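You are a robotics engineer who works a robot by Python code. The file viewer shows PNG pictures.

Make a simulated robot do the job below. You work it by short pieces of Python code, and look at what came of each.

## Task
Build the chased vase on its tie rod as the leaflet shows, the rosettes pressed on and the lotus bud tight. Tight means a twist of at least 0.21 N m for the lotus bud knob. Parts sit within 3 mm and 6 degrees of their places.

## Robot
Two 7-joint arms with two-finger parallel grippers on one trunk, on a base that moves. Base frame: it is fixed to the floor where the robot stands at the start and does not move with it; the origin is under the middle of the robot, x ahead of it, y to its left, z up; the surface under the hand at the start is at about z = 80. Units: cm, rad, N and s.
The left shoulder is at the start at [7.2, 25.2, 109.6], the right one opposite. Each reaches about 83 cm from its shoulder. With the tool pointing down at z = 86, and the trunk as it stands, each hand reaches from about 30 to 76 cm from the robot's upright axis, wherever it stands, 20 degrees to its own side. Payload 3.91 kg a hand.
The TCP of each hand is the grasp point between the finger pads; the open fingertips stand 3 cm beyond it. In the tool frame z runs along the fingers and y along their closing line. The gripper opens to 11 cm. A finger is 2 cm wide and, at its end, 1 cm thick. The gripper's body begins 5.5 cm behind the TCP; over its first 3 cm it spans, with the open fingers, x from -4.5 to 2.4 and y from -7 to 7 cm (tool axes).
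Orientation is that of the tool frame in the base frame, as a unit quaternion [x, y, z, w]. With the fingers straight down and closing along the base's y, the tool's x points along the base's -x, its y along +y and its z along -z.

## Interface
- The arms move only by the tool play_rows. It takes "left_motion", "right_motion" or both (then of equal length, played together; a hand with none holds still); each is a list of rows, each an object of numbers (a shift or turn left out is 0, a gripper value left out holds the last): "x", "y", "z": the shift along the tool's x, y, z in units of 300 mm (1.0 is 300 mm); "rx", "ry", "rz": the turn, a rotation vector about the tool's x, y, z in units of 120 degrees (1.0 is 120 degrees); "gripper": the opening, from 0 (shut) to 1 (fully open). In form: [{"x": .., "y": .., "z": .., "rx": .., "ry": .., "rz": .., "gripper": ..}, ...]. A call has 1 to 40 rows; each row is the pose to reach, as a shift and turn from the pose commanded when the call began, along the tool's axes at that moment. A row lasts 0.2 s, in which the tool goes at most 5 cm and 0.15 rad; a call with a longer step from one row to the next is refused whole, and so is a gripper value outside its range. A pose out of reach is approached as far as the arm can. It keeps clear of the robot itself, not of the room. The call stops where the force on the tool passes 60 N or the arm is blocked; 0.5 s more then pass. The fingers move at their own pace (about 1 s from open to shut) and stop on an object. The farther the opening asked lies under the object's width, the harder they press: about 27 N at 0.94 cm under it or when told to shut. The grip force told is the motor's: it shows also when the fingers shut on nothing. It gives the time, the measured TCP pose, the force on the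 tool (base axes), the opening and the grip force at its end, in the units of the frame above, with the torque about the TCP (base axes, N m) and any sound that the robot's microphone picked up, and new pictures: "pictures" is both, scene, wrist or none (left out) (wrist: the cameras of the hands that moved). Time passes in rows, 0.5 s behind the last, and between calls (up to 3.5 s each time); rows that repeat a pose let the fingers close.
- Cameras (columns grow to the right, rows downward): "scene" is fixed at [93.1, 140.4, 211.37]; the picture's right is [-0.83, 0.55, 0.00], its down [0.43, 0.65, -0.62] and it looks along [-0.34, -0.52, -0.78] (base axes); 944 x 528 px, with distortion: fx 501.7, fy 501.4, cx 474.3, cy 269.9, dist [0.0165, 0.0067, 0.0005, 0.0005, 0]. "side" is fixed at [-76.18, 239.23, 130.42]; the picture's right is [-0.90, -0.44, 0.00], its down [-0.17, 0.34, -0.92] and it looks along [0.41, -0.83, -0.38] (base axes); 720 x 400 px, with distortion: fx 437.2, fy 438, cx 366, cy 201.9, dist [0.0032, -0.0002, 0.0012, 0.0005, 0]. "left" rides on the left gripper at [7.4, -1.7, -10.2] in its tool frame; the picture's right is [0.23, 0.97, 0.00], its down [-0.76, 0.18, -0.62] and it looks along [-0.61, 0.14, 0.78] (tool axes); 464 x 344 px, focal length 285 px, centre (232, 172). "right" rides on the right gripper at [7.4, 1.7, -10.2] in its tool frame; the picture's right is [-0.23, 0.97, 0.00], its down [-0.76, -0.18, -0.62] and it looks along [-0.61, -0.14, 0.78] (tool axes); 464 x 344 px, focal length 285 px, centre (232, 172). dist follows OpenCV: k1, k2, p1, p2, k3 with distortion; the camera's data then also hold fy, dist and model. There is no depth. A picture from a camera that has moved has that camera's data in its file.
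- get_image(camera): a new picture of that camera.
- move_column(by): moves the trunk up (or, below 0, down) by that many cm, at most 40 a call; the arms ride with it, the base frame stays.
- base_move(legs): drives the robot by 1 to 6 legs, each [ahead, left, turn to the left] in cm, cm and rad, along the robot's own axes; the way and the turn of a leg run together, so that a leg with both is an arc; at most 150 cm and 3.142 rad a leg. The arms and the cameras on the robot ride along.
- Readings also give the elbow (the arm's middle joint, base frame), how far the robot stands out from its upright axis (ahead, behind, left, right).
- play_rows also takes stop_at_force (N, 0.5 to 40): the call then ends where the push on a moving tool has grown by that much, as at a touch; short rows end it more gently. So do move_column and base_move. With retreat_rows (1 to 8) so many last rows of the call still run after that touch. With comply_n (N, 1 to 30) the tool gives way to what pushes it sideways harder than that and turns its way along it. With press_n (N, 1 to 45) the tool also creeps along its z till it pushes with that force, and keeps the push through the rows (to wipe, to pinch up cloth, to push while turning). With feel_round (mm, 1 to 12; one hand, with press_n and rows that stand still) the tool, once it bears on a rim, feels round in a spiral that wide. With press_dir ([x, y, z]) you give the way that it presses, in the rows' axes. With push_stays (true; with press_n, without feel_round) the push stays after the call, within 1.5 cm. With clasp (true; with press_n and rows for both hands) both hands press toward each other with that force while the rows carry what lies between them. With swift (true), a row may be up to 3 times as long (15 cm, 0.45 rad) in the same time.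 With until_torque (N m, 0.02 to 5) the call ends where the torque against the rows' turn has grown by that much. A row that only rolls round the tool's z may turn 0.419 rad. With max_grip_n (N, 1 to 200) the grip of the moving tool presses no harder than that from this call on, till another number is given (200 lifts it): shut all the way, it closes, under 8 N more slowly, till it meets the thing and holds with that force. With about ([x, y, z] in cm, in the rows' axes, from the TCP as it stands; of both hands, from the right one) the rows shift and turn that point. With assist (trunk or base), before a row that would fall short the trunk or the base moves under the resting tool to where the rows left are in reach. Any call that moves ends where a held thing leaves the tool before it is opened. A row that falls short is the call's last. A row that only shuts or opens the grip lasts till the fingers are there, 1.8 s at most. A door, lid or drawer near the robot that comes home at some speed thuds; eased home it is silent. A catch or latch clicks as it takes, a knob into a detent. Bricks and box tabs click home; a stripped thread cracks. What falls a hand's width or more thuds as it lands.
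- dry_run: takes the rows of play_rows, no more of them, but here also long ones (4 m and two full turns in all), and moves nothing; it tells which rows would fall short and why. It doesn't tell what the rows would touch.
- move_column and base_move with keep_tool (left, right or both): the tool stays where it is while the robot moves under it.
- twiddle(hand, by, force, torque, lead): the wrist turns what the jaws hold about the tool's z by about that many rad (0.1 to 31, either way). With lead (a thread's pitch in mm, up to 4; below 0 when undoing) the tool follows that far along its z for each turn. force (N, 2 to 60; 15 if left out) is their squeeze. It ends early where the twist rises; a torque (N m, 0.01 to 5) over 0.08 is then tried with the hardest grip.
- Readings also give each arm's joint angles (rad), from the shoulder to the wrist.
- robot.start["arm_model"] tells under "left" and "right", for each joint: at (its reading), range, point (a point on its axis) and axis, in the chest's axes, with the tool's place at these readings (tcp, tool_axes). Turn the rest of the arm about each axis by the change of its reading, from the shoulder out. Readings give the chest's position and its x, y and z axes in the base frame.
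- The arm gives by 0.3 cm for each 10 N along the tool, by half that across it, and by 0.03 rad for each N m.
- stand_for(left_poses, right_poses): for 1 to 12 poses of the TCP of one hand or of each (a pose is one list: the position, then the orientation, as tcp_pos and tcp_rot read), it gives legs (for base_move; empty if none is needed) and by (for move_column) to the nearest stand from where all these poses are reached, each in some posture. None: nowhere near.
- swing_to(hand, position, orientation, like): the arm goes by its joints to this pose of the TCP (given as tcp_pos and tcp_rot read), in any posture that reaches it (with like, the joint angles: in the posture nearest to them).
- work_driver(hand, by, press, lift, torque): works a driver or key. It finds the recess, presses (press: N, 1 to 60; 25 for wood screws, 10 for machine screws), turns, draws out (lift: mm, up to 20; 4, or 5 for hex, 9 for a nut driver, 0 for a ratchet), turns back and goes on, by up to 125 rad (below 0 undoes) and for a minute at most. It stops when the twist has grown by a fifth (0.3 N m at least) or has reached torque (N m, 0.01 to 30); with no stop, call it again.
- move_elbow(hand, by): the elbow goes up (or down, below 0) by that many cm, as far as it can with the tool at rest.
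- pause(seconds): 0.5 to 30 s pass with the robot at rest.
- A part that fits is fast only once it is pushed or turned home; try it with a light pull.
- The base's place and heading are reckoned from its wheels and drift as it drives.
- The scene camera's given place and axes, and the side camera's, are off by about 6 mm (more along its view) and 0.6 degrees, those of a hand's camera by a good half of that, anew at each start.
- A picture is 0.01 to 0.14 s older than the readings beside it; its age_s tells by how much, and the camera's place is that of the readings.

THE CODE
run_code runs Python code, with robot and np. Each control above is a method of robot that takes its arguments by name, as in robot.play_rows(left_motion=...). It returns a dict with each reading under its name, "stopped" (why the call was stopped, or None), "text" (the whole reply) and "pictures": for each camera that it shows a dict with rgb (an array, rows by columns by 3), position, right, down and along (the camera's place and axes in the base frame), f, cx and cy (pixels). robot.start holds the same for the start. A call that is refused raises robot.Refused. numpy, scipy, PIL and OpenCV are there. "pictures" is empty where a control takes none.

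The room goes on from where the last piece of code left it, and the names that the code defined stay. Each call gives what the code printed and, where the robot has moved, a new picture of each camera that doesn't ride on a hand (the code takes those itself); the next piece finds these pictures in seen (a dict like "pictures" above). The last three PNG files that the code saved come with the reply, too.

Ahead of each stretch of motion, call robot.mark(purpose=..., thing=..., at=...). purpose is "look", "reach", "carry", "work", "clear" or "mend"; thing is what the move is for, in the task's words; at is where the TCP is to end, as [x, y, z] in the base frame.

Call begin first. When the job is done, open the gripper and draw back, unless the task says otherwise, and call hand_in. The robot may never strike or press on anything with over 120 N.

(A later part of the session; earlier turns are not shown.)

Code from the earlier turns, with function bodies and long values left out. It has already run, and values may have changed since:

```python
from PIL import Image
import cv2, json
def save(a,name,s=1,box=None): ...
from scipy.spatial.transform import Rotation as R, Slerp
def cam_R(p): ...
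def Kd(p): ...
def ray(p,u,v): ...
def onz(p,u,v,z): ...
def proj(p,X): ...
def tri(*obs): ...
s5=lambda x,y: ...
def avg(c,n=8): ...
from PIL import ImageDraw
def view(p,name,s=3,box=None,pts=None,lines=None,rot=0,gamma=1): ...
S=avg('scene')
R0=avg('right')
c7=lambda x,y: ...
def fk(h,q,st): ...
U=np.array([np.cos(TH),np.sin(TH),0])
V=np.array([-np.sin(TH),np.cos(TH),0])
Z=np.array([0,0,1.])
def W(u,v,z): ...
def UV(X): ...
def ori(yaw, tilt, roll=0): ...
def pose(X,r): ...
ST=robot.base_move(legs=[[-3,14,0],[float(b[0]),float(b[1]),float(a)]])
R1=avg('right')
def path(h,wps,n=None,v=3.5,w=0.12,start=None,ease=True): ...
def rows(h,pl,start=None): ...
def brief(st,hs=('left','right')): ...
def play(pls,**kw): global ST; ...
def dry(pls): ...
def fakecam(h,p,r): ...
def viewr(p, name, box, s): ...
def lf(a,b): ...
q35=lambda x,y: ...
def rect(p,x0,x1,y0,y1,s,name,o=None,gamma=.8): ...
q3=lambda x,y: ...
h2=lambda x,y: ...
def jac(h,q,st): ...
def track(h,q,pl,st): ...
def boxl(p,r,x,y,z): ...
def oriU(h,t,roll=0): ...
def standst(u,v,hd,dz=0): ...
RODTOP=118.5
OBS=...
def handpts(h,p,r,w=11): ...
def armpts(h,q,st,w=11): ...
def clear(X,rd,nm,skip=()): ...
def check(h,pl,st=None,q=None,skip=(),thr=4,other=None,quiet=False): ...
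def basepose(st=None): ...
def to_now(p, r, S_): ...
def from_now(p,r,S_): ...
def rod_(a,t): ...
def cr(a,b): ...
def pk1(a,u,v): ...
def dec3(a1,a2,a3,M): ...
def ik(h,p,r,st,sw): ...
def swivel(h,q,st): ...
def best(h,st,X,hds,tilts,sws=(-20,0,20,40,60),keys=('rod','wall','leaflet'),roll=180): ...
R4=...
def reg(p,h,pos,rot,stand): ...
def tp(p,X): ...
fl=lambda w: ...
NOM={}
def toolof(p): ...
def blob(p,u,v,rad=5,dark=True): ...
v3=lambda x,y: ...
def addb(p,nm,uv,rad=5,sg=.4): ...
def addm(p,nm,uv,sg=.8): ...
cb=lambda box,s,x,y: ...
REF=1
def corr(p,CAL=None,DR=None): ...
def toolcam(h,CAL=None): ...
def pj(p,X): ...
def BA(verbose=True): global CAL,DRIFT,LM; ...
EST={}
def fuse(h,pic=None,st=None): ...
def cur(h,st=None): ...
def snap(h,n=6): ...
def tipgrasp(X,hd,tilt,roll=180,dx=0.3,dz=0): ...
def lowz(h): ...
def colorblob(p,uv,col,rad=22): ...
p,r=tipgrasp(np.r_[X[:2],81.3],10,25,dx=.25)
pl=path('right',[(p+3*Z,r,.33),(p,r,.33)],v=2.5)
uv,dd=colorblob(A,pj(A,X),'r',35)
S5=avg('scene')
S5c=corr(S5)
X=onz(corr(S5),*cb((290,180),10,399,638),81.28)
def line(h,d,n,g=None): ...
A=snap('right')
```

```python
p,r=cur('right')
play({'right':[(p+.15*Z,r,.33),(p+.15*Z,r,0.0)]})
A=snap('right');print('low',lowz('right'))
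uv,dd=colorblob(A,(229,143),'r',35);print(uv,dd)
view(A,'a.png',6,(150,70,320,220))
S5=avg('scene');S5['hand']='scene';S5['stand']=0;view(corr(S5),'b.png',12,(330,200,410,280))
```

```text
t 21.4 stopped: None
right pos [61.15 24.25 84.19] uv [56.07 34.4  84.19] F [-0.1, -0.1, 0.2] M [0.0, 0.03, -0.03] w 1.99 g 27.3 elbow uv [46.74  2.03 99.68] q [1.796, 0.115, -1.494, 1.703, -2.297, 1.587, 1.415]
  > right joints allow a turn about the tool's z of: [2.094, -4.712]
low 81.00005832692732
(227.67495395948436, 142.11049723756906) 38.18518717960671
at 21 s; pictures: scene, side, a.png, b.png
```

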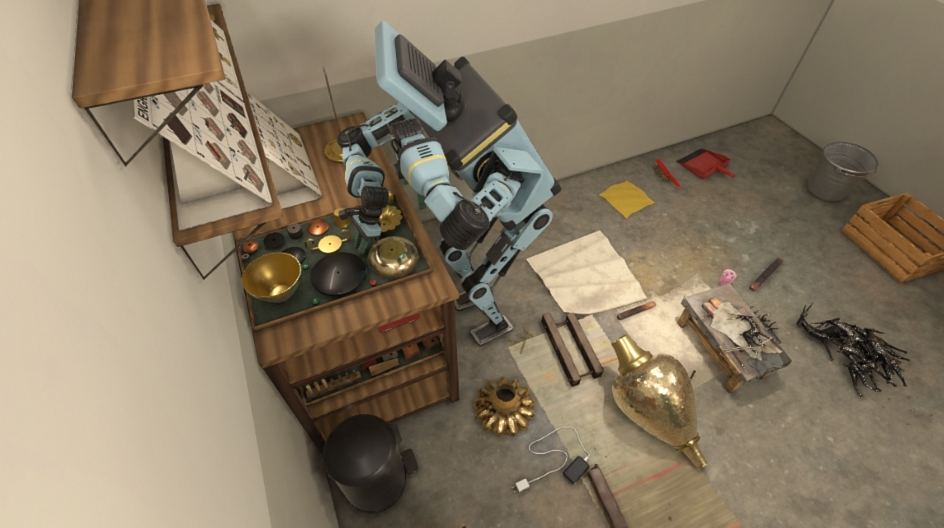

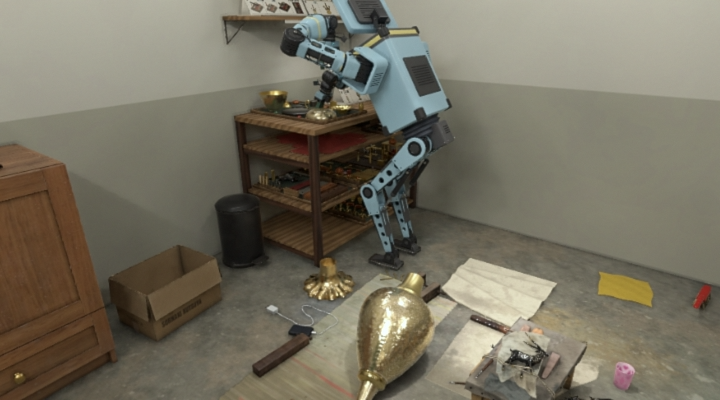

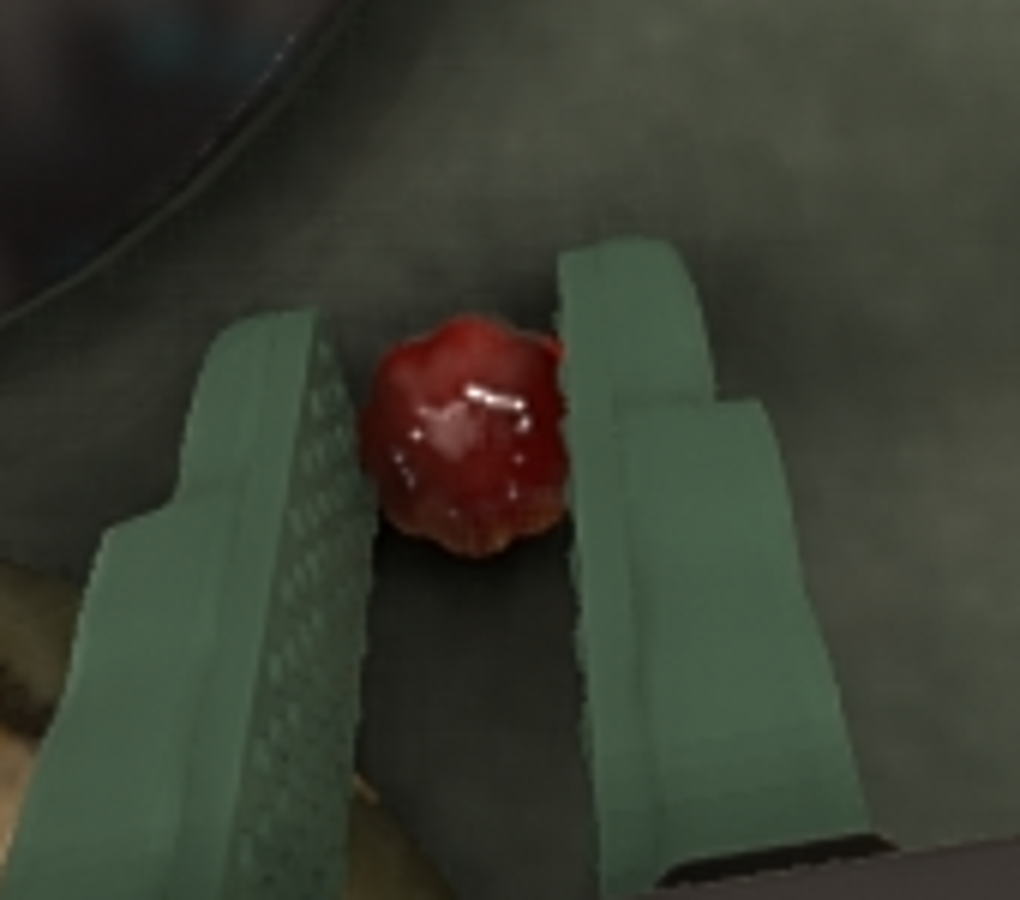

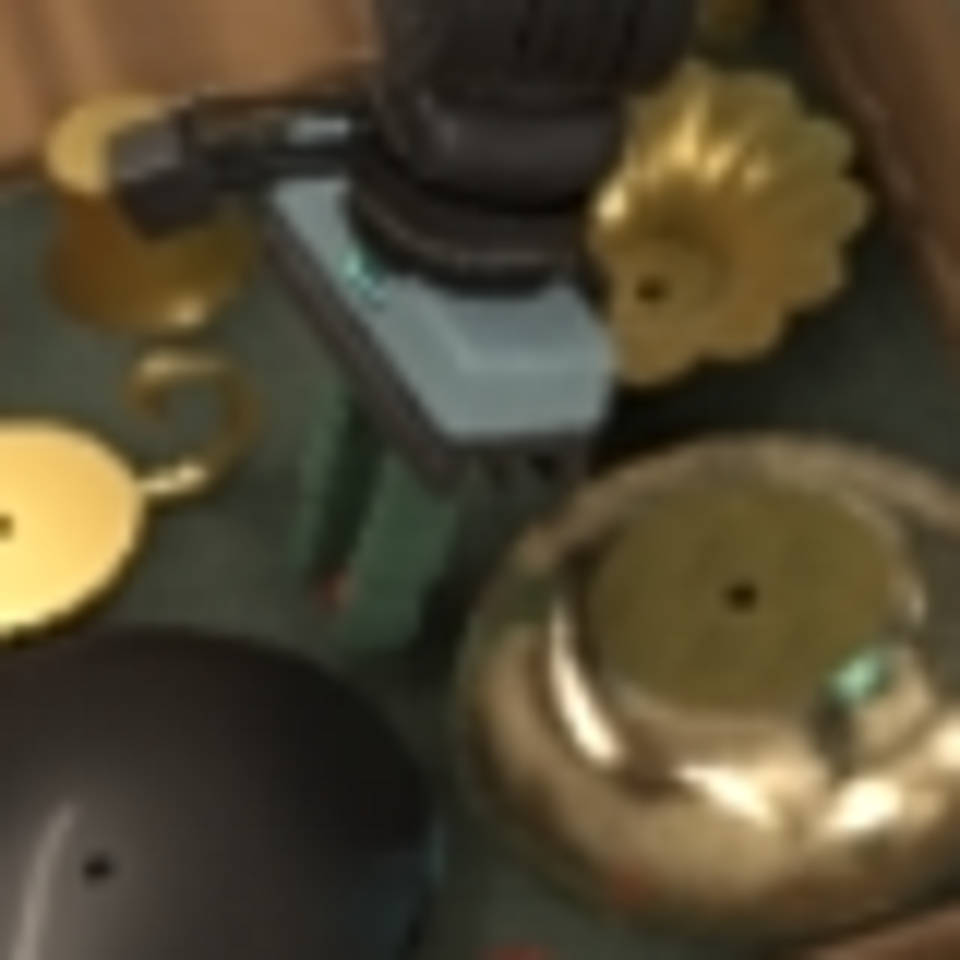

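```python
def inhand(A,X): return A['tr'].inv().apply(X-A['tp'])
Xr=onz(A,228.5,142.2,81.2);Xr[2]=80.8;held=inhand(A,Xr);print('held',held)
C0=corr(R0)
rod0=onz(C0,*h2(193,152),81.8);print('rod',UV(rod0))
STUD={}
for a,(x,y) in zip((190,130,70,10,310,250),[(141,46),(250,77),(294,174),(241,235),(152,211),(94,121)]):
    STUD[a]=onz(C0,*h2(x,y),81.5);print(a,UV(STUD[a]))
ROD=np.mean(list(STUD.values()),0);ROD[2]=0;print(UV(ROD))
def at(X,hd,tilt,roll,held):
    r=oriU(hd,tilt,roll);return np.array(X)-r.apply(held),r
p,r=cur('right')
w1=at(W(48,17,91),0,25,180,held)
pl=path('right',[(p+5*Z,r),(p+8.5*Z+W(-1.5,-4,0),r),w1],v=3);q1=check('right',pl,thr=3)
w2=at(STUD[130]+W(-1.2,2.5,4),-25,25,180,held)
check('right',path('right',[at(W(45,-3,90),-15,25,180,held),w2],start=w1),q=q1)
robot.mark(purpose="carry",thing="red rosette",at=list(at(STUD[130],-25,25,180,held)[0]))
play({'right':pl})
B1=snap('right');view(B1,'a.png',3);print(colorblob(B1,(229,143),'r',25))
```

```text
held [-0.77 -0.05  3.27]
rod [ 48.07 -22.22  81.8 ]
190 [ 41.59 -23.24  81.5 ]
130 [ 43.72 -17.12  81.5 ]
70 [ 50.11 -15.88  81.5 ]
10 [ 54.53 -20.99  81.5 ]
310 [ 52.24 -26.86  81.5 ]
250 [ 45.77 -28.14  81.5 ]
[ 47.99 -22.04   0.  ]
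right n 11 err 0.01 0.000 q [ 1.86  0.57 -1.26  2.39 -2.03  1.93  1.7 ] margin 0.08 j6 dq 0.10 elb [ 44. -12. 103.] {'table': (2.7, 'finger', 0), 'dome': (1.5, 'finger', 0)}
right n 12 err 3.99 0.007 q [ 0.35  0.8   0.45  2.49 -2.36  1.99  0.8 ] margin 0.02 j6 dq 0.26 elb [ 14. -23.  87.] {'rod': (1.0, 'elbow', 1)}
t 24.0 stopped: None
right pos [49.68  8.34 94.29] uv [47.51 16.76 94.29] F [-0.2, 0.9, 0.7] M [0.01, 0.01, -0.01] w 1.96 g 27.1 elbow uv [ 44.42 -13.81 108.55] q [2.058, 0.604, -1.442, 2.384, -1.939, 1.761, 1.763]
  > right joints allow a turn about the tool's z of: [1.222, -4.887]
((227.15555555555557, 141.6381172839506), np.float64(38.0823233942262))
at 24 s; pictures: scene, side, a.png
```

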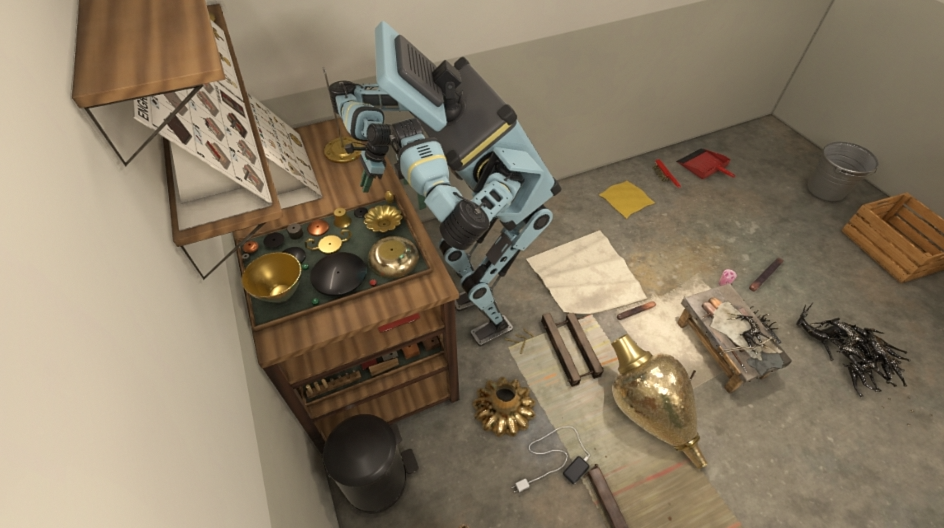

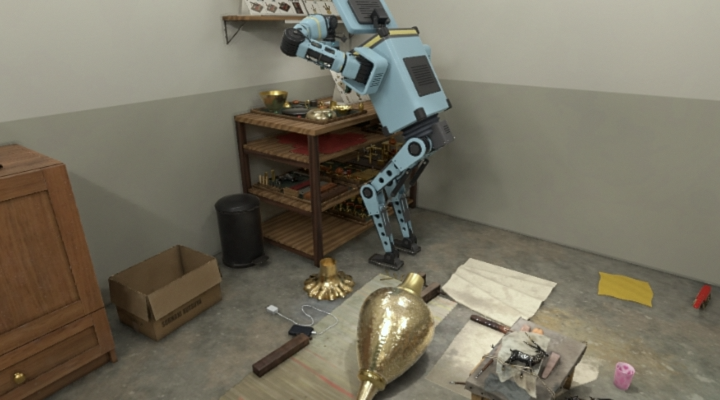

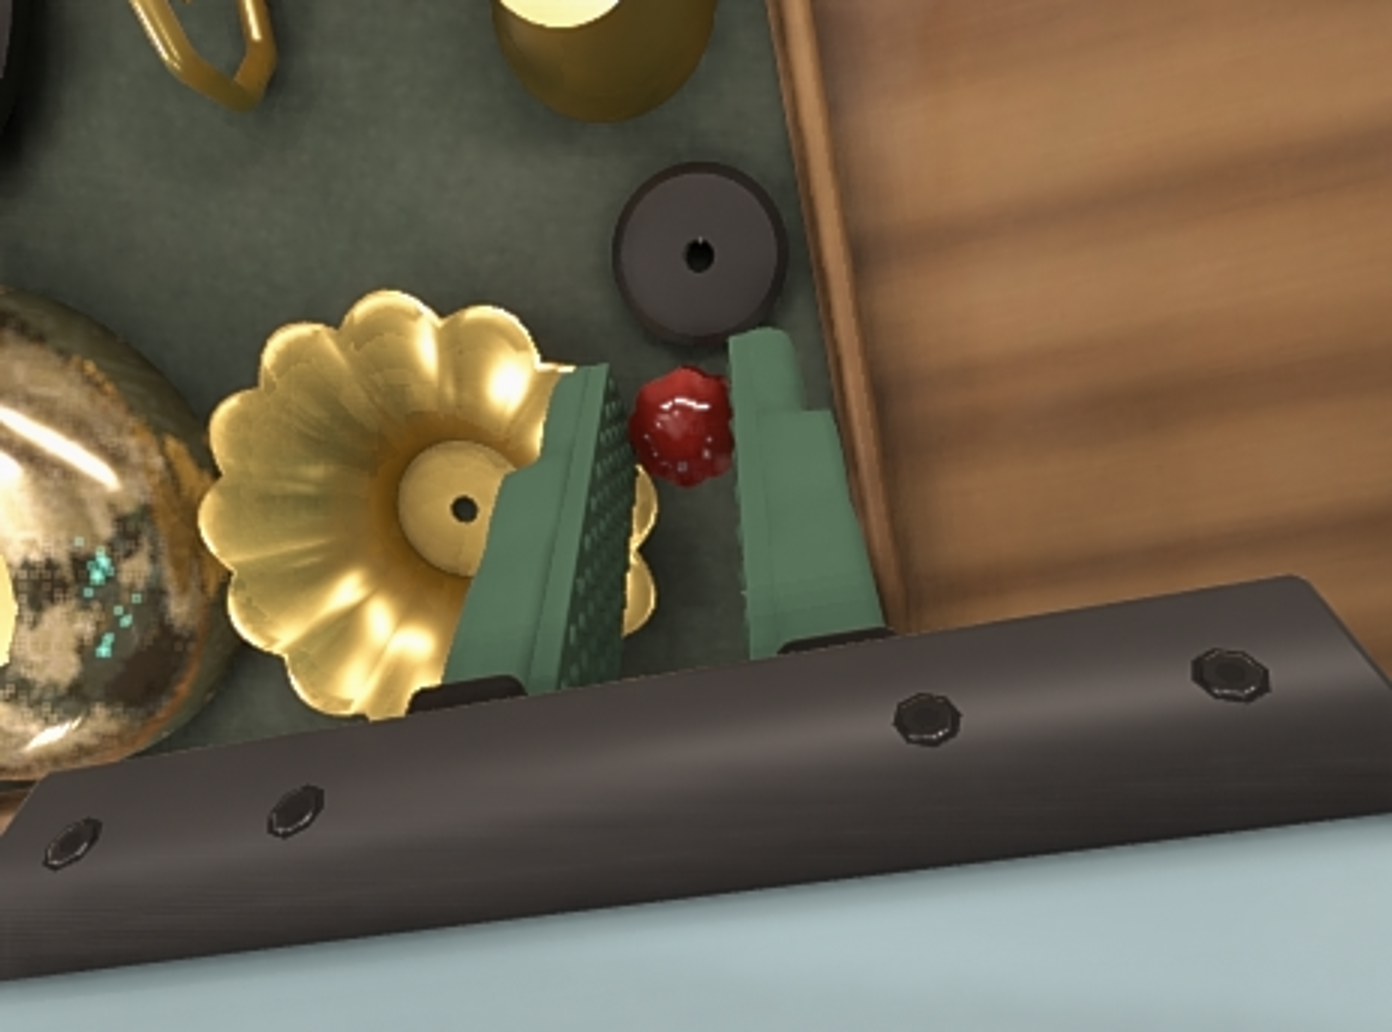

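```python
def clear(X,rd,nm,skip=()):
    Q=np.c_[X@U,X@V,X[:,2]];out={}
    def put(k,d): i=np.argmin(d);out[k]=(round(float(d[i]),1),str(nm[i]))
    def cyl(u,v,r,zt):
        a=np.hypot(Q[:,0]-u,Q[:,1]-v)-r;b=Q[:,2]-zt
        return np.where((a>0)&(b>0),np.hypot(a,b),np.maximum(a,b))-rd
    ru=UV(ROD);put('rod',cyl(ru[0],ru[1],.3,RODTOP))
    put('wall',Q[:,1]+45.5-rd);put('back',95.5-Q[:,0]-rd)
    put('table',np.hypot(np.maximum(33-Q[:,0],0),np.maximum(Q[:,2]-81.5,0))-rd)
    put('shelf',np.hypot(np.maximum(73-Q[:,0],0),np.maximum(128-Q[:,2],0))-rd)
    dl=np.maximum.reduce([-.87*(Q[:,0]-71.4)+.49*(Q[:,2]-96.4),Q[:,1]-2.3,Q[:,2]-107.5,Q[:,0]-80]);put('leaflet',dl-rd)
    for k,o in OBS.items():
        if k not in skip: put(k,cyl(*o))
    return out
print('swivel now',swivel('right',ST['right_joint angles'],ST),clear(*armpts('right',ST['right_joint angles'],ST))['rod'])
def robust(h,st,X,hds,tilts,roll,sws=(-10,5,20)):
    res=[]
    for hd in hds:
        for tl in tilts:
            rr=[best(h,st,X,[hd],[tl],[sw],roll=roll) for sw in sws]
            if all(rr): res.append((min(x[0][0] for x in rr),min(x[0][1] for x in rr),min(x[0][2] for x in rr),hd,tl,rr[1][0][-1][3]))
    res.sort(key=lambda x:-x[0]);return [x[1:] for x in res[:2]]
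for h,roll,S_,aa in [('left',0,(3,12,-50),(70,190,310,10)),('left',0,(4,8,-45),(70,190,310,10)),('left',0,(3,18,-50),(70,190,310,10)),('right',180,(3,12,-50),(130,190,250)),('right',180,(3,18,-50),(130,190,250)),('right',180,(1,26.6,2.6),(130,250,310))]:
    st=standst(*S_);print(h,S_)
    for a in aa: print(' ',a,robust(h,st,STUD[a],[(a+180+d+180)%360-180 for d in(-65,-50,-35,-20,0,20,35,50,65)],(12,20,28),roll))
```

```text
swivel now -4.424983073814505 (2.0, 'elbow')
left (3, 12, -50)
  70 [(8.0, 4.4, -60, 28, np.float64(2.1)), (7.9, 5.1, -75, 28, np.float64(2.1))]
  190 [(7.0, 3.7, -55, 28, np.float64(2.0)), (6.1, 4.4, -40, 28, np.float64(1.9))]
  310 [(5.5, 2.9, -165, 20, np.float64(1.1)), (4.5, 2.9, -180, 20, np.float64(1.0))]
  10 [(5.7, 3.6, -120, 20, np.float64(1.6)), (5.5, 3.0, -150, 20, np.float64(1.4))]
left (4, 8, -45)
  70 [(8.0, 4.4, -60, 28, np.float64(2.2)), (7.9, 5.1, -75, 28, np.float64(2.2))]
  190 [(6.7, 3.7, -55, 28, np.float64(2.1)), (5.8, 4.4, -40, 28, np.float64(2.0))]
  310 [(5.5, 2.9, -165, 20, np.float64(1.2)), (4.9, 2.9, -180, 20, np.float64(1.1))]
  10 [(5.5, 3.6, -120, 20, np.float64(1.6)), (5.5, 2.8, -105, 20, np.float64(1.7))]
left (3, 18, -50)
  70 [(8.3, 5.1, -75, 28, np.float64(1.9)), (8.0, 4.4, -60, 28, np.float64(1.9))]
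  190 [(7.4, 4.4, -40, 28, np.float64(1.7)), (7.0, 3.7, -55, 28, np.float64(1.8))]
  310 [(2.1, 1.6, -165, 12, np.float64(0.7))]
  10 [(6.8, 4.0, -135, 20, np.float64(1.2)), (6.5, 3.0, -150, 20, np.float64(1.1))]
right (3, 12, -50)
  130 [(8.9, 4.6, -70, 28, np.float64(1.4)), (8.7, 3.9, -50, 28, np.float64(1.6))]
  190 [(5.2, 3.7, -55, 28, np.float64(1.6)), (5.1, 2.7, -55, 20, np.float64(1.5))]
  250 [(5.0, 2.0, 50, 12, np.float64(1.0)), (4.8, 3.4, 35, 12, np.float64(1.0))]
right (3, 18, -50)
  130 [(8.9, 4.6, -70, 28, np.float64(1.4)), (8.5, 5.0, -85, 28, np.float64(1.3))]
  190 [(7.5, 4.4, -40, 28, np.float64(1.6)), (7.1, 3.7, -55, 28, np.float64(1.6))]
  250 [(6.7, 3.8, 35, 20, np.float64(1.0)), (6.5, 2.9, 50, 20, np.float64(0.8))]
right (1, 26.6, 2.6)
  130 [(7.8, 4.5, -70, 28, np.float64(2.2)), (7.5, 3.9, -50, 28, np.float64(2.3))]
  250 [(6.3, 3.7, 5, 28, np.float64(1.9)), (5.7, 4.0, 20, 20, np.float64(1.8))]
  310 [(5.7, 3.9, 80, 20, np.float64(1.3)), (5.4, 2.6, 65, 20, np.float64(1.4))]
at 24 s; pictures: none, as the robot has not moved
```

```python
B1['raw']['stand']=1
robot.mark(purpose="carry",thing="red rosette",at=list(cur('right')[0]-6.5*U))
ST=robot.base_move(legs=[[-6.5,0,0]]);brief(ST);print(ST['robot x, y, heading'])
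B2=snap('right');view(B2,'a.png',3,pts=[LM['wash'],LM['dish']])
print(blob(B1,*v3(699,255),6),pj(B1,LM['wash']),blob(B1,*v3(464,510),6),pj(B1,LM['dish']))
```

```text
t 26.9 stopped: stopped in leg 1: the robot was blocked (the scanner: something stands in the base's way); the commanded pose is now the measured one
left pos [ 44.29  37.26 110.77] uv [ 37.22  44.32 110.77] F [-0.1, -0.7, -1.0] M [0.03, -0.01, -0.05] w 10.98 g 0.0 elbow uv [ 33.41  73.93 121.32] q [2.559, 0.763, -1.326, 2.224, 2.19, -1.785, 1.573]
right pos [48.74  8.55 94.31] uv [46.54 16.8  94.31] F [0.8, 0.5, -0.4] M [-0.02, -0.01, 0.02] w 1.96 g 27.0 elbow uv [ 43.33 -13.4  108.57] q [2.056, 0.602, -1.443, 2.381, -1.941, 1.761, 1.761]
  > stopped in leg 1: the robot was blocked (the scanner: something stands in the base's way); the commanded pose is now the measured one
[9.82, 25.2, -0.126]
(np.float64(232.72890254742026), np.float64(84.8041978892918)) [231.96  83.82] (np.float64(154.40857907483274), np.float64(169.33939431128601)) [153.63 169.19]
at 27 s; pictures: scene, side, a.png
```

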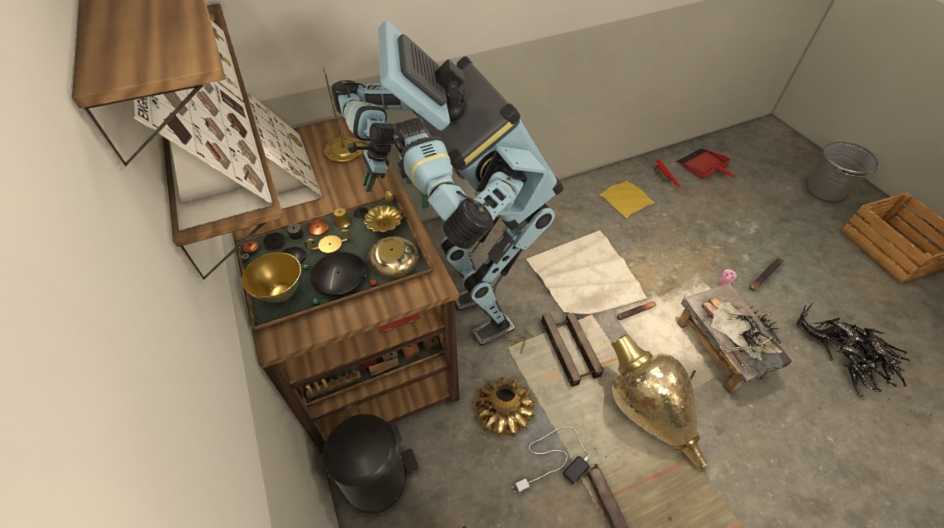

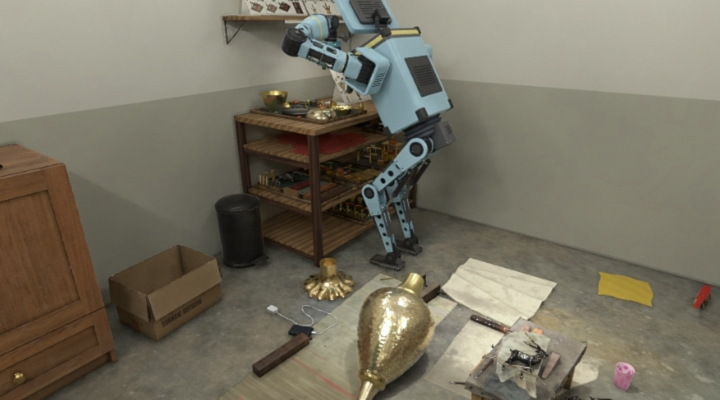

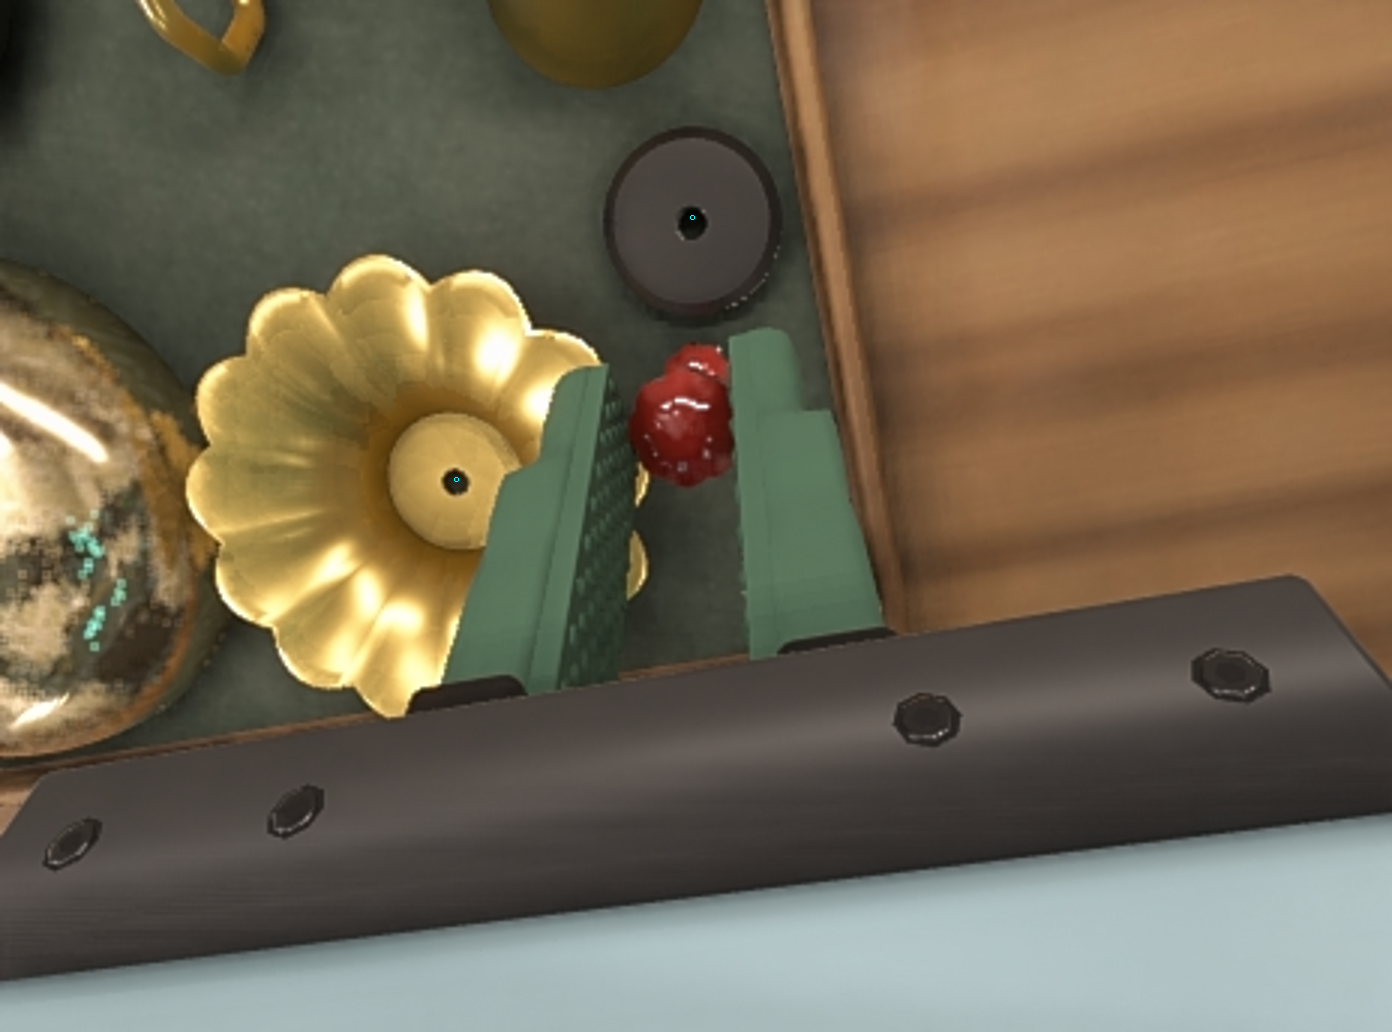

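```python
S6=avg('scene');S6['hand']='scene';S6['stand']=0;S6c=corr(S6)
xs,ys=np.meshgrid(np.arange(80,-70,-1/7),np.arange(70,-90,-1/7))
Xg=ys[...,None]*U+xs[...,None]*V
uv=proj(S6c,Xg.reshape(-1,3)).reshape(*xs.shape,2).astype(np.float32)
a=cv2.remap(S6['rgb'].astype(np.float32),uv[...,0],uv[...,1],cv2.INTER_CUBIC);im=Image.fromarray(np.clip(a*1.3,0,255).astype(np.uint8));d=ImageDraw.Draw(im)
f=lambda u,v:((80-v)*7,(70-u)*7)
for u in range(-80,71,10):
    for v in range(-60,81,10):
        x,y=f(u,v);d.ellipse((x-1,y-1,x+1,y+1),fill=(0,255,255))
        if u%20==0 and v%20==0:d.text((x+3,y),f'{u},{v}',fill=(255,255,0))
b=UV(basepose()[0]);x,y=f(b[0],b[1]);d.ellipse((x-4,y-4,x+4,y+4),fill=(255,0,0));d.ellipse((x-210,y-210,x+210,y+210),outline=(255,0,0));im.save('a.png');print(b)
view(S6c,'b.png',5,(430,200,680,420));view(avg('side'),'c.png',6,(330,170,560,340))
print(ST['text'])
```

```text
[ 5.34 26.51  0.  ]
time: 26.9
left_tcp_pos: [44.29, 37.26, 110.77]
left_tcp_rot: [0.064, 0.998, 0.0, 0.001]
left_ft_force: [-0.1, -0.7, -1.0]
left_moment: [0.03, -0.01, -0.05]
left_gripper_width: 10.98
left_grasp_force: 0.0
left_joint angles: [2.559, 0.763, -1.326, 2.224, 2.19, -1.785, 1.573]
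left_elbow: [45.62, 67.09, 121.32]
right_tcp_pos: [48.74, 8.55, 94.31]
right_tcp_rot: [0.973, -0.084, 0.212, 0.018]
right_ft_force: [0.8, 0.5, -0.4]
right_moment: [-0.02, -0.01, 0.02]
right_gripper_width: 1.96
right_grasp_force: 27.0
right_joint angles: [2.056, 0.602, -1.443, 2.381, -1.941, 1.761, 1.761]
right_elbow: [40.38, -20.65, 108.57]
trunk travel left (down, up): [-35.8, 15.7]
robot x, y, heading: [9.82, 25.2, -0.126]
stands out: [45.2, 30.4, 53.1, 48.1]
chest position: [15.17, 24.33, 110.32]
chest axes: [[0.857, -0.1102, -0.5035], [0.1276, 0.9918, 0.0], [0.4993, -0.0642, 0.864]]
stops so far: 2
stopped in leg 1: the robot was blocked (the scanner: something stands in the base's way); the commanded pose is now the measured one
at 27 s; pictures: a.png, b.png, c.png
```

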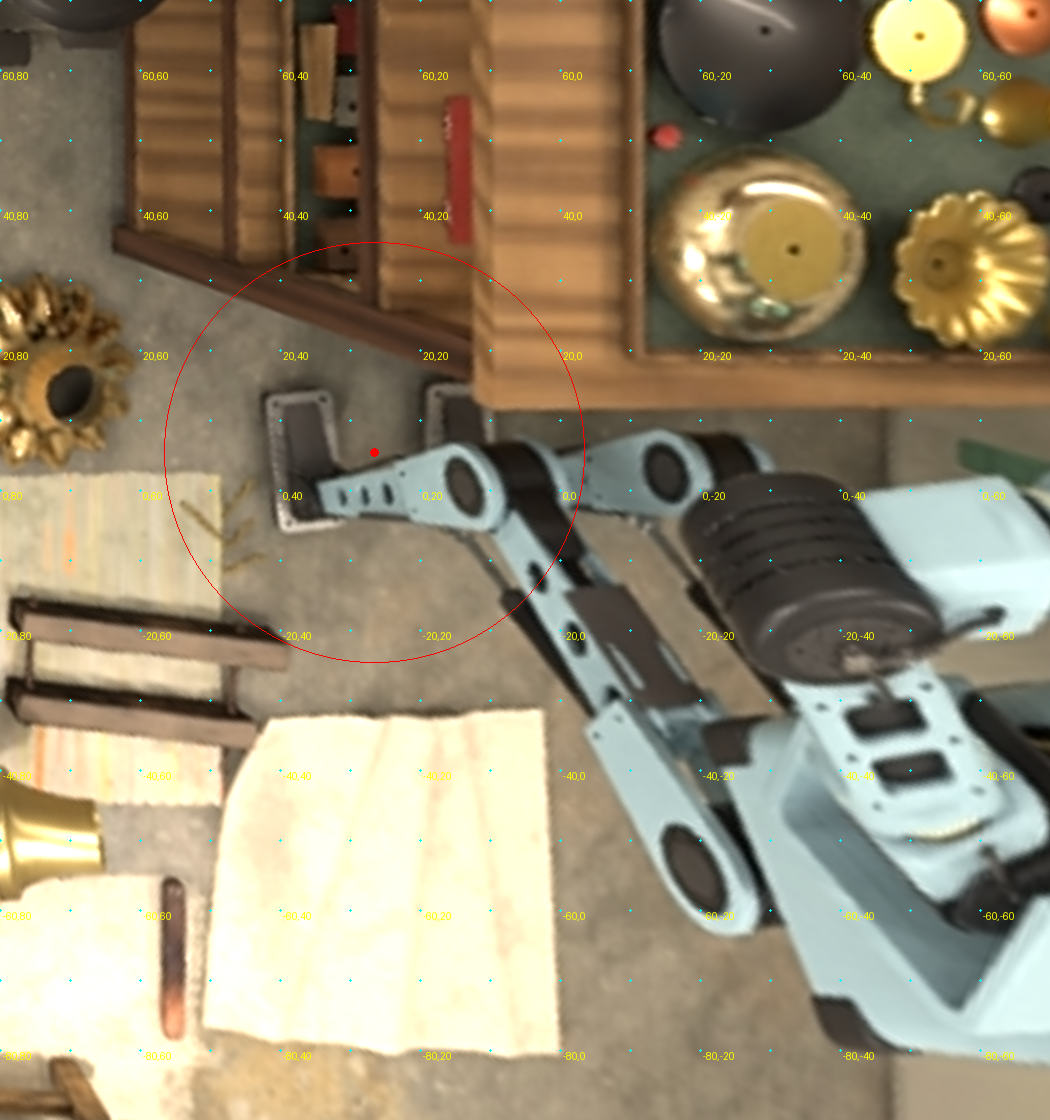

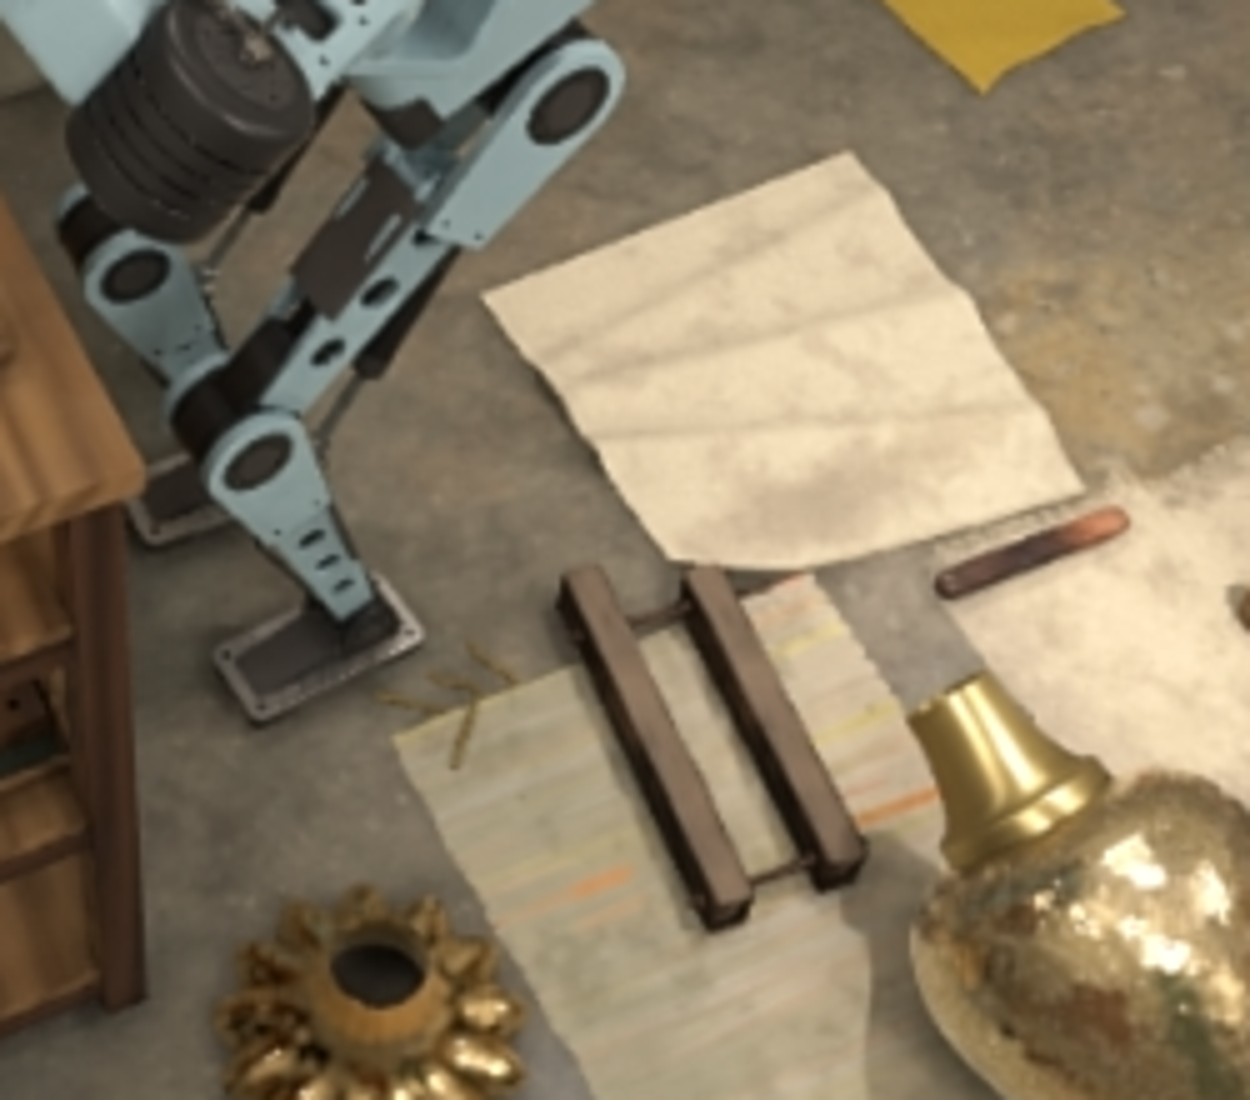

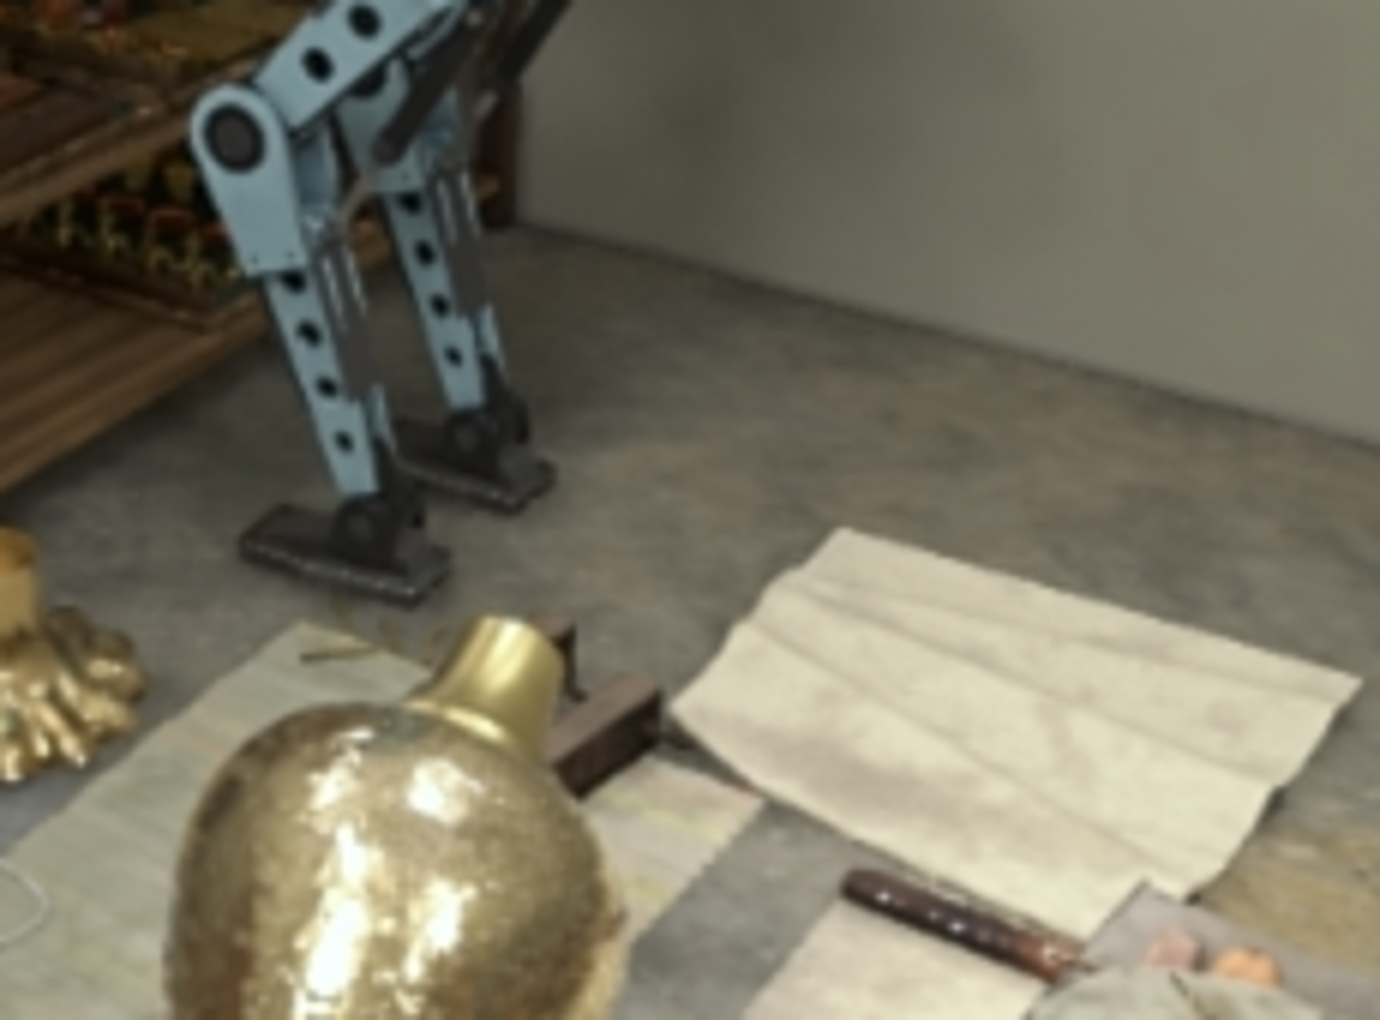

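```python
robot.mark(purpose="carry",thing="red rosette",at=list(cur('right')[0]+12*Z))
ST=robot.move_column(by=12);brief(ST);print(ST['chest position'],ST['chest axes'],ST['trunk travel left (down, up)'],ST['stands out'])
print([UV(x) for x in jac('right',ST['right_joint angles'],ST)[3][[1,3,5]]],swivel('right',ST['right_joint angles'],ST),clear(*armpts('right',ST['right_joint angles'],ST))['rod'])
B3=snap('right');view(B3,'a.png',3,pts=[LM['wash'],LM['dish']])
```

```text
t 28.9 stopped: None
left pos [ 44.3   37.39 122.57] uv [ 37.21  44.45 122.57] F [-0.4, 0.9, 0.0] M [0.06, 0.01, -0.03] w 10.98 g 0.2 elbow uv [ 32.61  72.45 129.61] q [2.065, 0.703, -1.159, 2.128, 2.039, -1.932, 1.55]
right pos [ 48.82   8.7  106.07] uv [ 46.6   16.96 106.07] F [0.0, 0.4, -1.2] M [0.02, -0.01, 0.0] w 1.96 g 27.0 elbow uv [ 39.   -12.91 114.9 ] q [1.557, 0.571, -1.236, 2.257, -2.096, 1.873, 1.546]
[10.99, 24.89, 123.01] [[0.955, -0.1228, -0.2701], [0.1276, 0.9918, 0.0001], [0.2679, -0.0345, 0.9628]] [-47.8, 3.7] [45.2, 28.0, 52.0, 47.8]
[array([  9.6 ,   1.32, 122.47]), array([ 38.87, -12.98, 115.04]), array([ 38.66,  16.7 , 123.51])] -16.964026694157972 (5.6, 'elbow')
at 29 s; pictures: scene, side, a.png
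```

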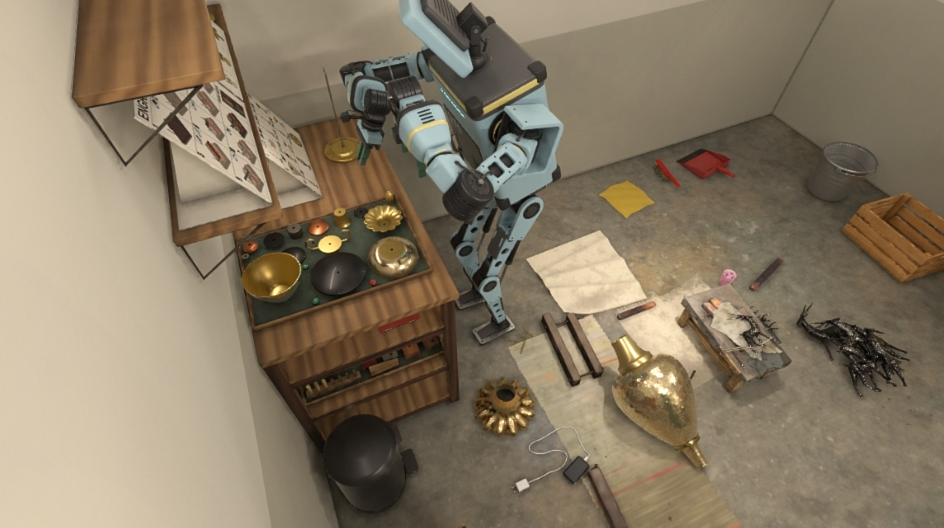

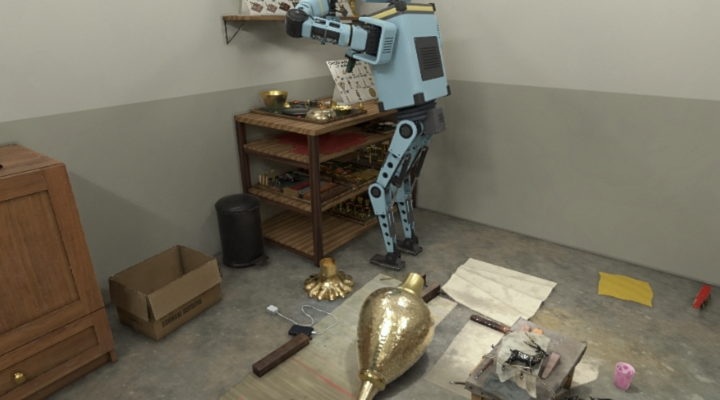

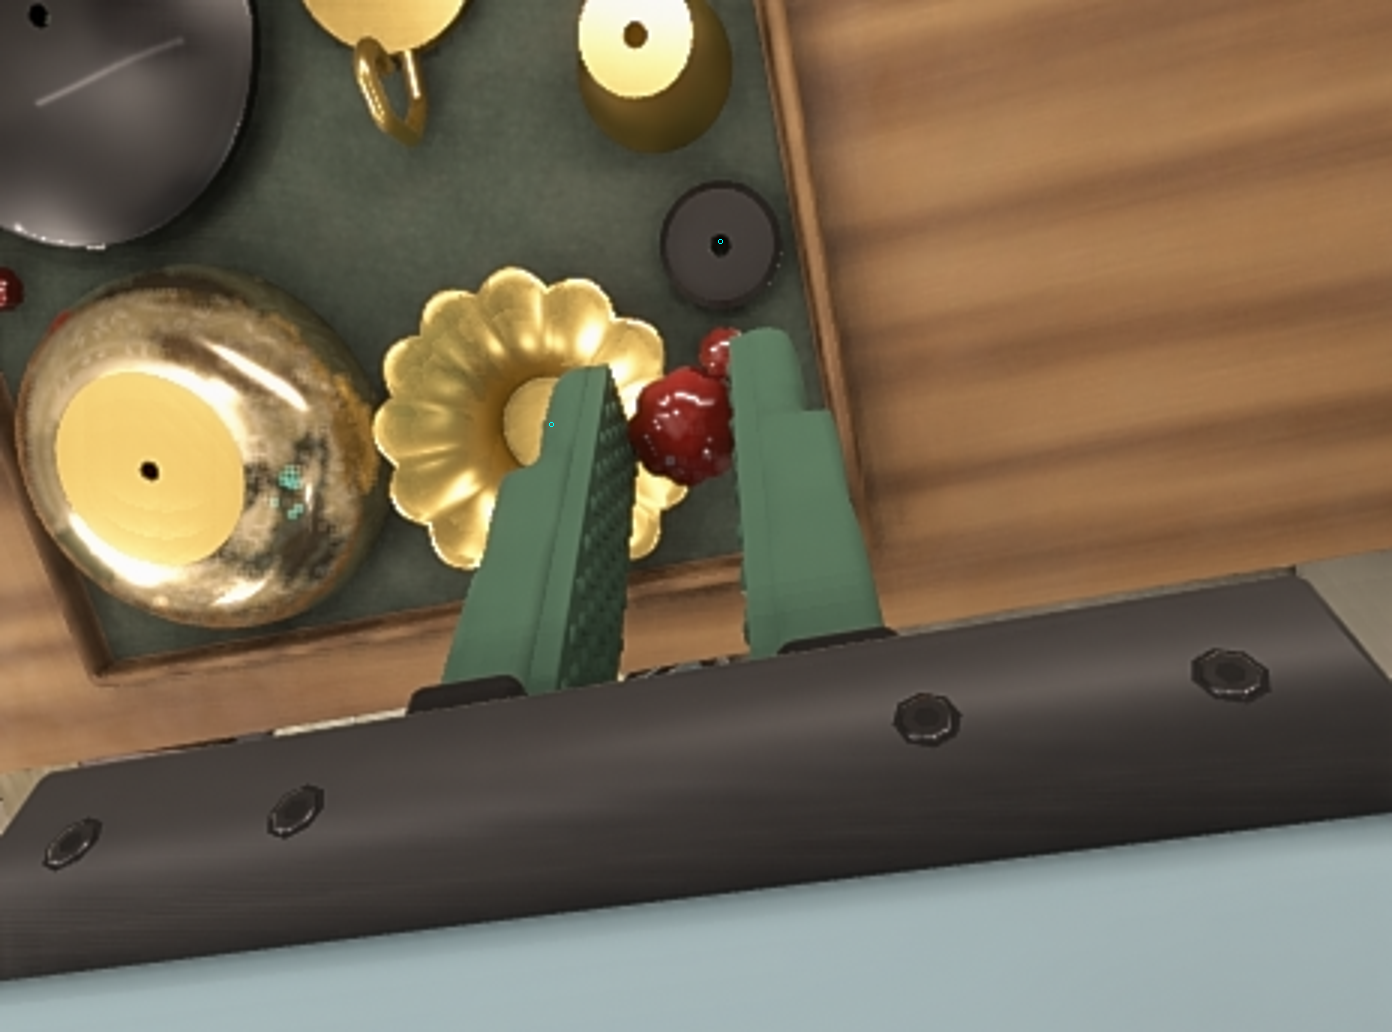

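```python
def dirv(a): return W(np.cos(np.radians(a)),np.sin(np.radians(a)),0)
w2=at(STUD[130]-2.3*dirv(-40)+2.5*Z,-40,25,180,held)
pl=path('right',[at(W(44,0,94),-15,25,180,held),at(W(41.5,-12,87.5),-35,25,180,held),w2]);check('right',pl,thr=7)
d=dry({'right':pl});print(d)
if d.startswith('every'):
    robot.mark(purpose="carry",thing="red rosette",at=list(at(STUD[130],-40,25,180,held)[0]))
    play({'right':pl})
    F1=snap('right');view(F1,'a.png',3,pts=list(STUD.values()));print(colorblob(F1,(229,143),'r',25))
```

```text
right n 13 err 0.02 0.000 q [ 1.05  1.44 -1.39  2.24 -2.51  1.24  1.8 ] margin 0.05 j4 dq 0.10 elb [ 17. -31. 118.] {'rod': (5.0, 'cam', 12), 'table': (4.8, 'finger', 12)}
every row is in reach
t 32.1 stopped: None
right pos [ 38.18 -22.35  87.57] uv [ 41.45 -15.45  87.57] F [-0.6, 0.2, -1.0] M [0.02, -0.01, 0.02] w 1.96 g 26.7 elbow uv [ 16.35 -31.08 118.1 ] q [1.148, 1.45, -1.48, 2.251, -2.505, 1.236, 1.803]
  > right joints allow a turn about the tool's z of: [1.222, -4.887]
((227.201143625967, 142.1934073326606), np.float64(36.52154823248202))
at 32 s; pictures: scene, side, a.png
```

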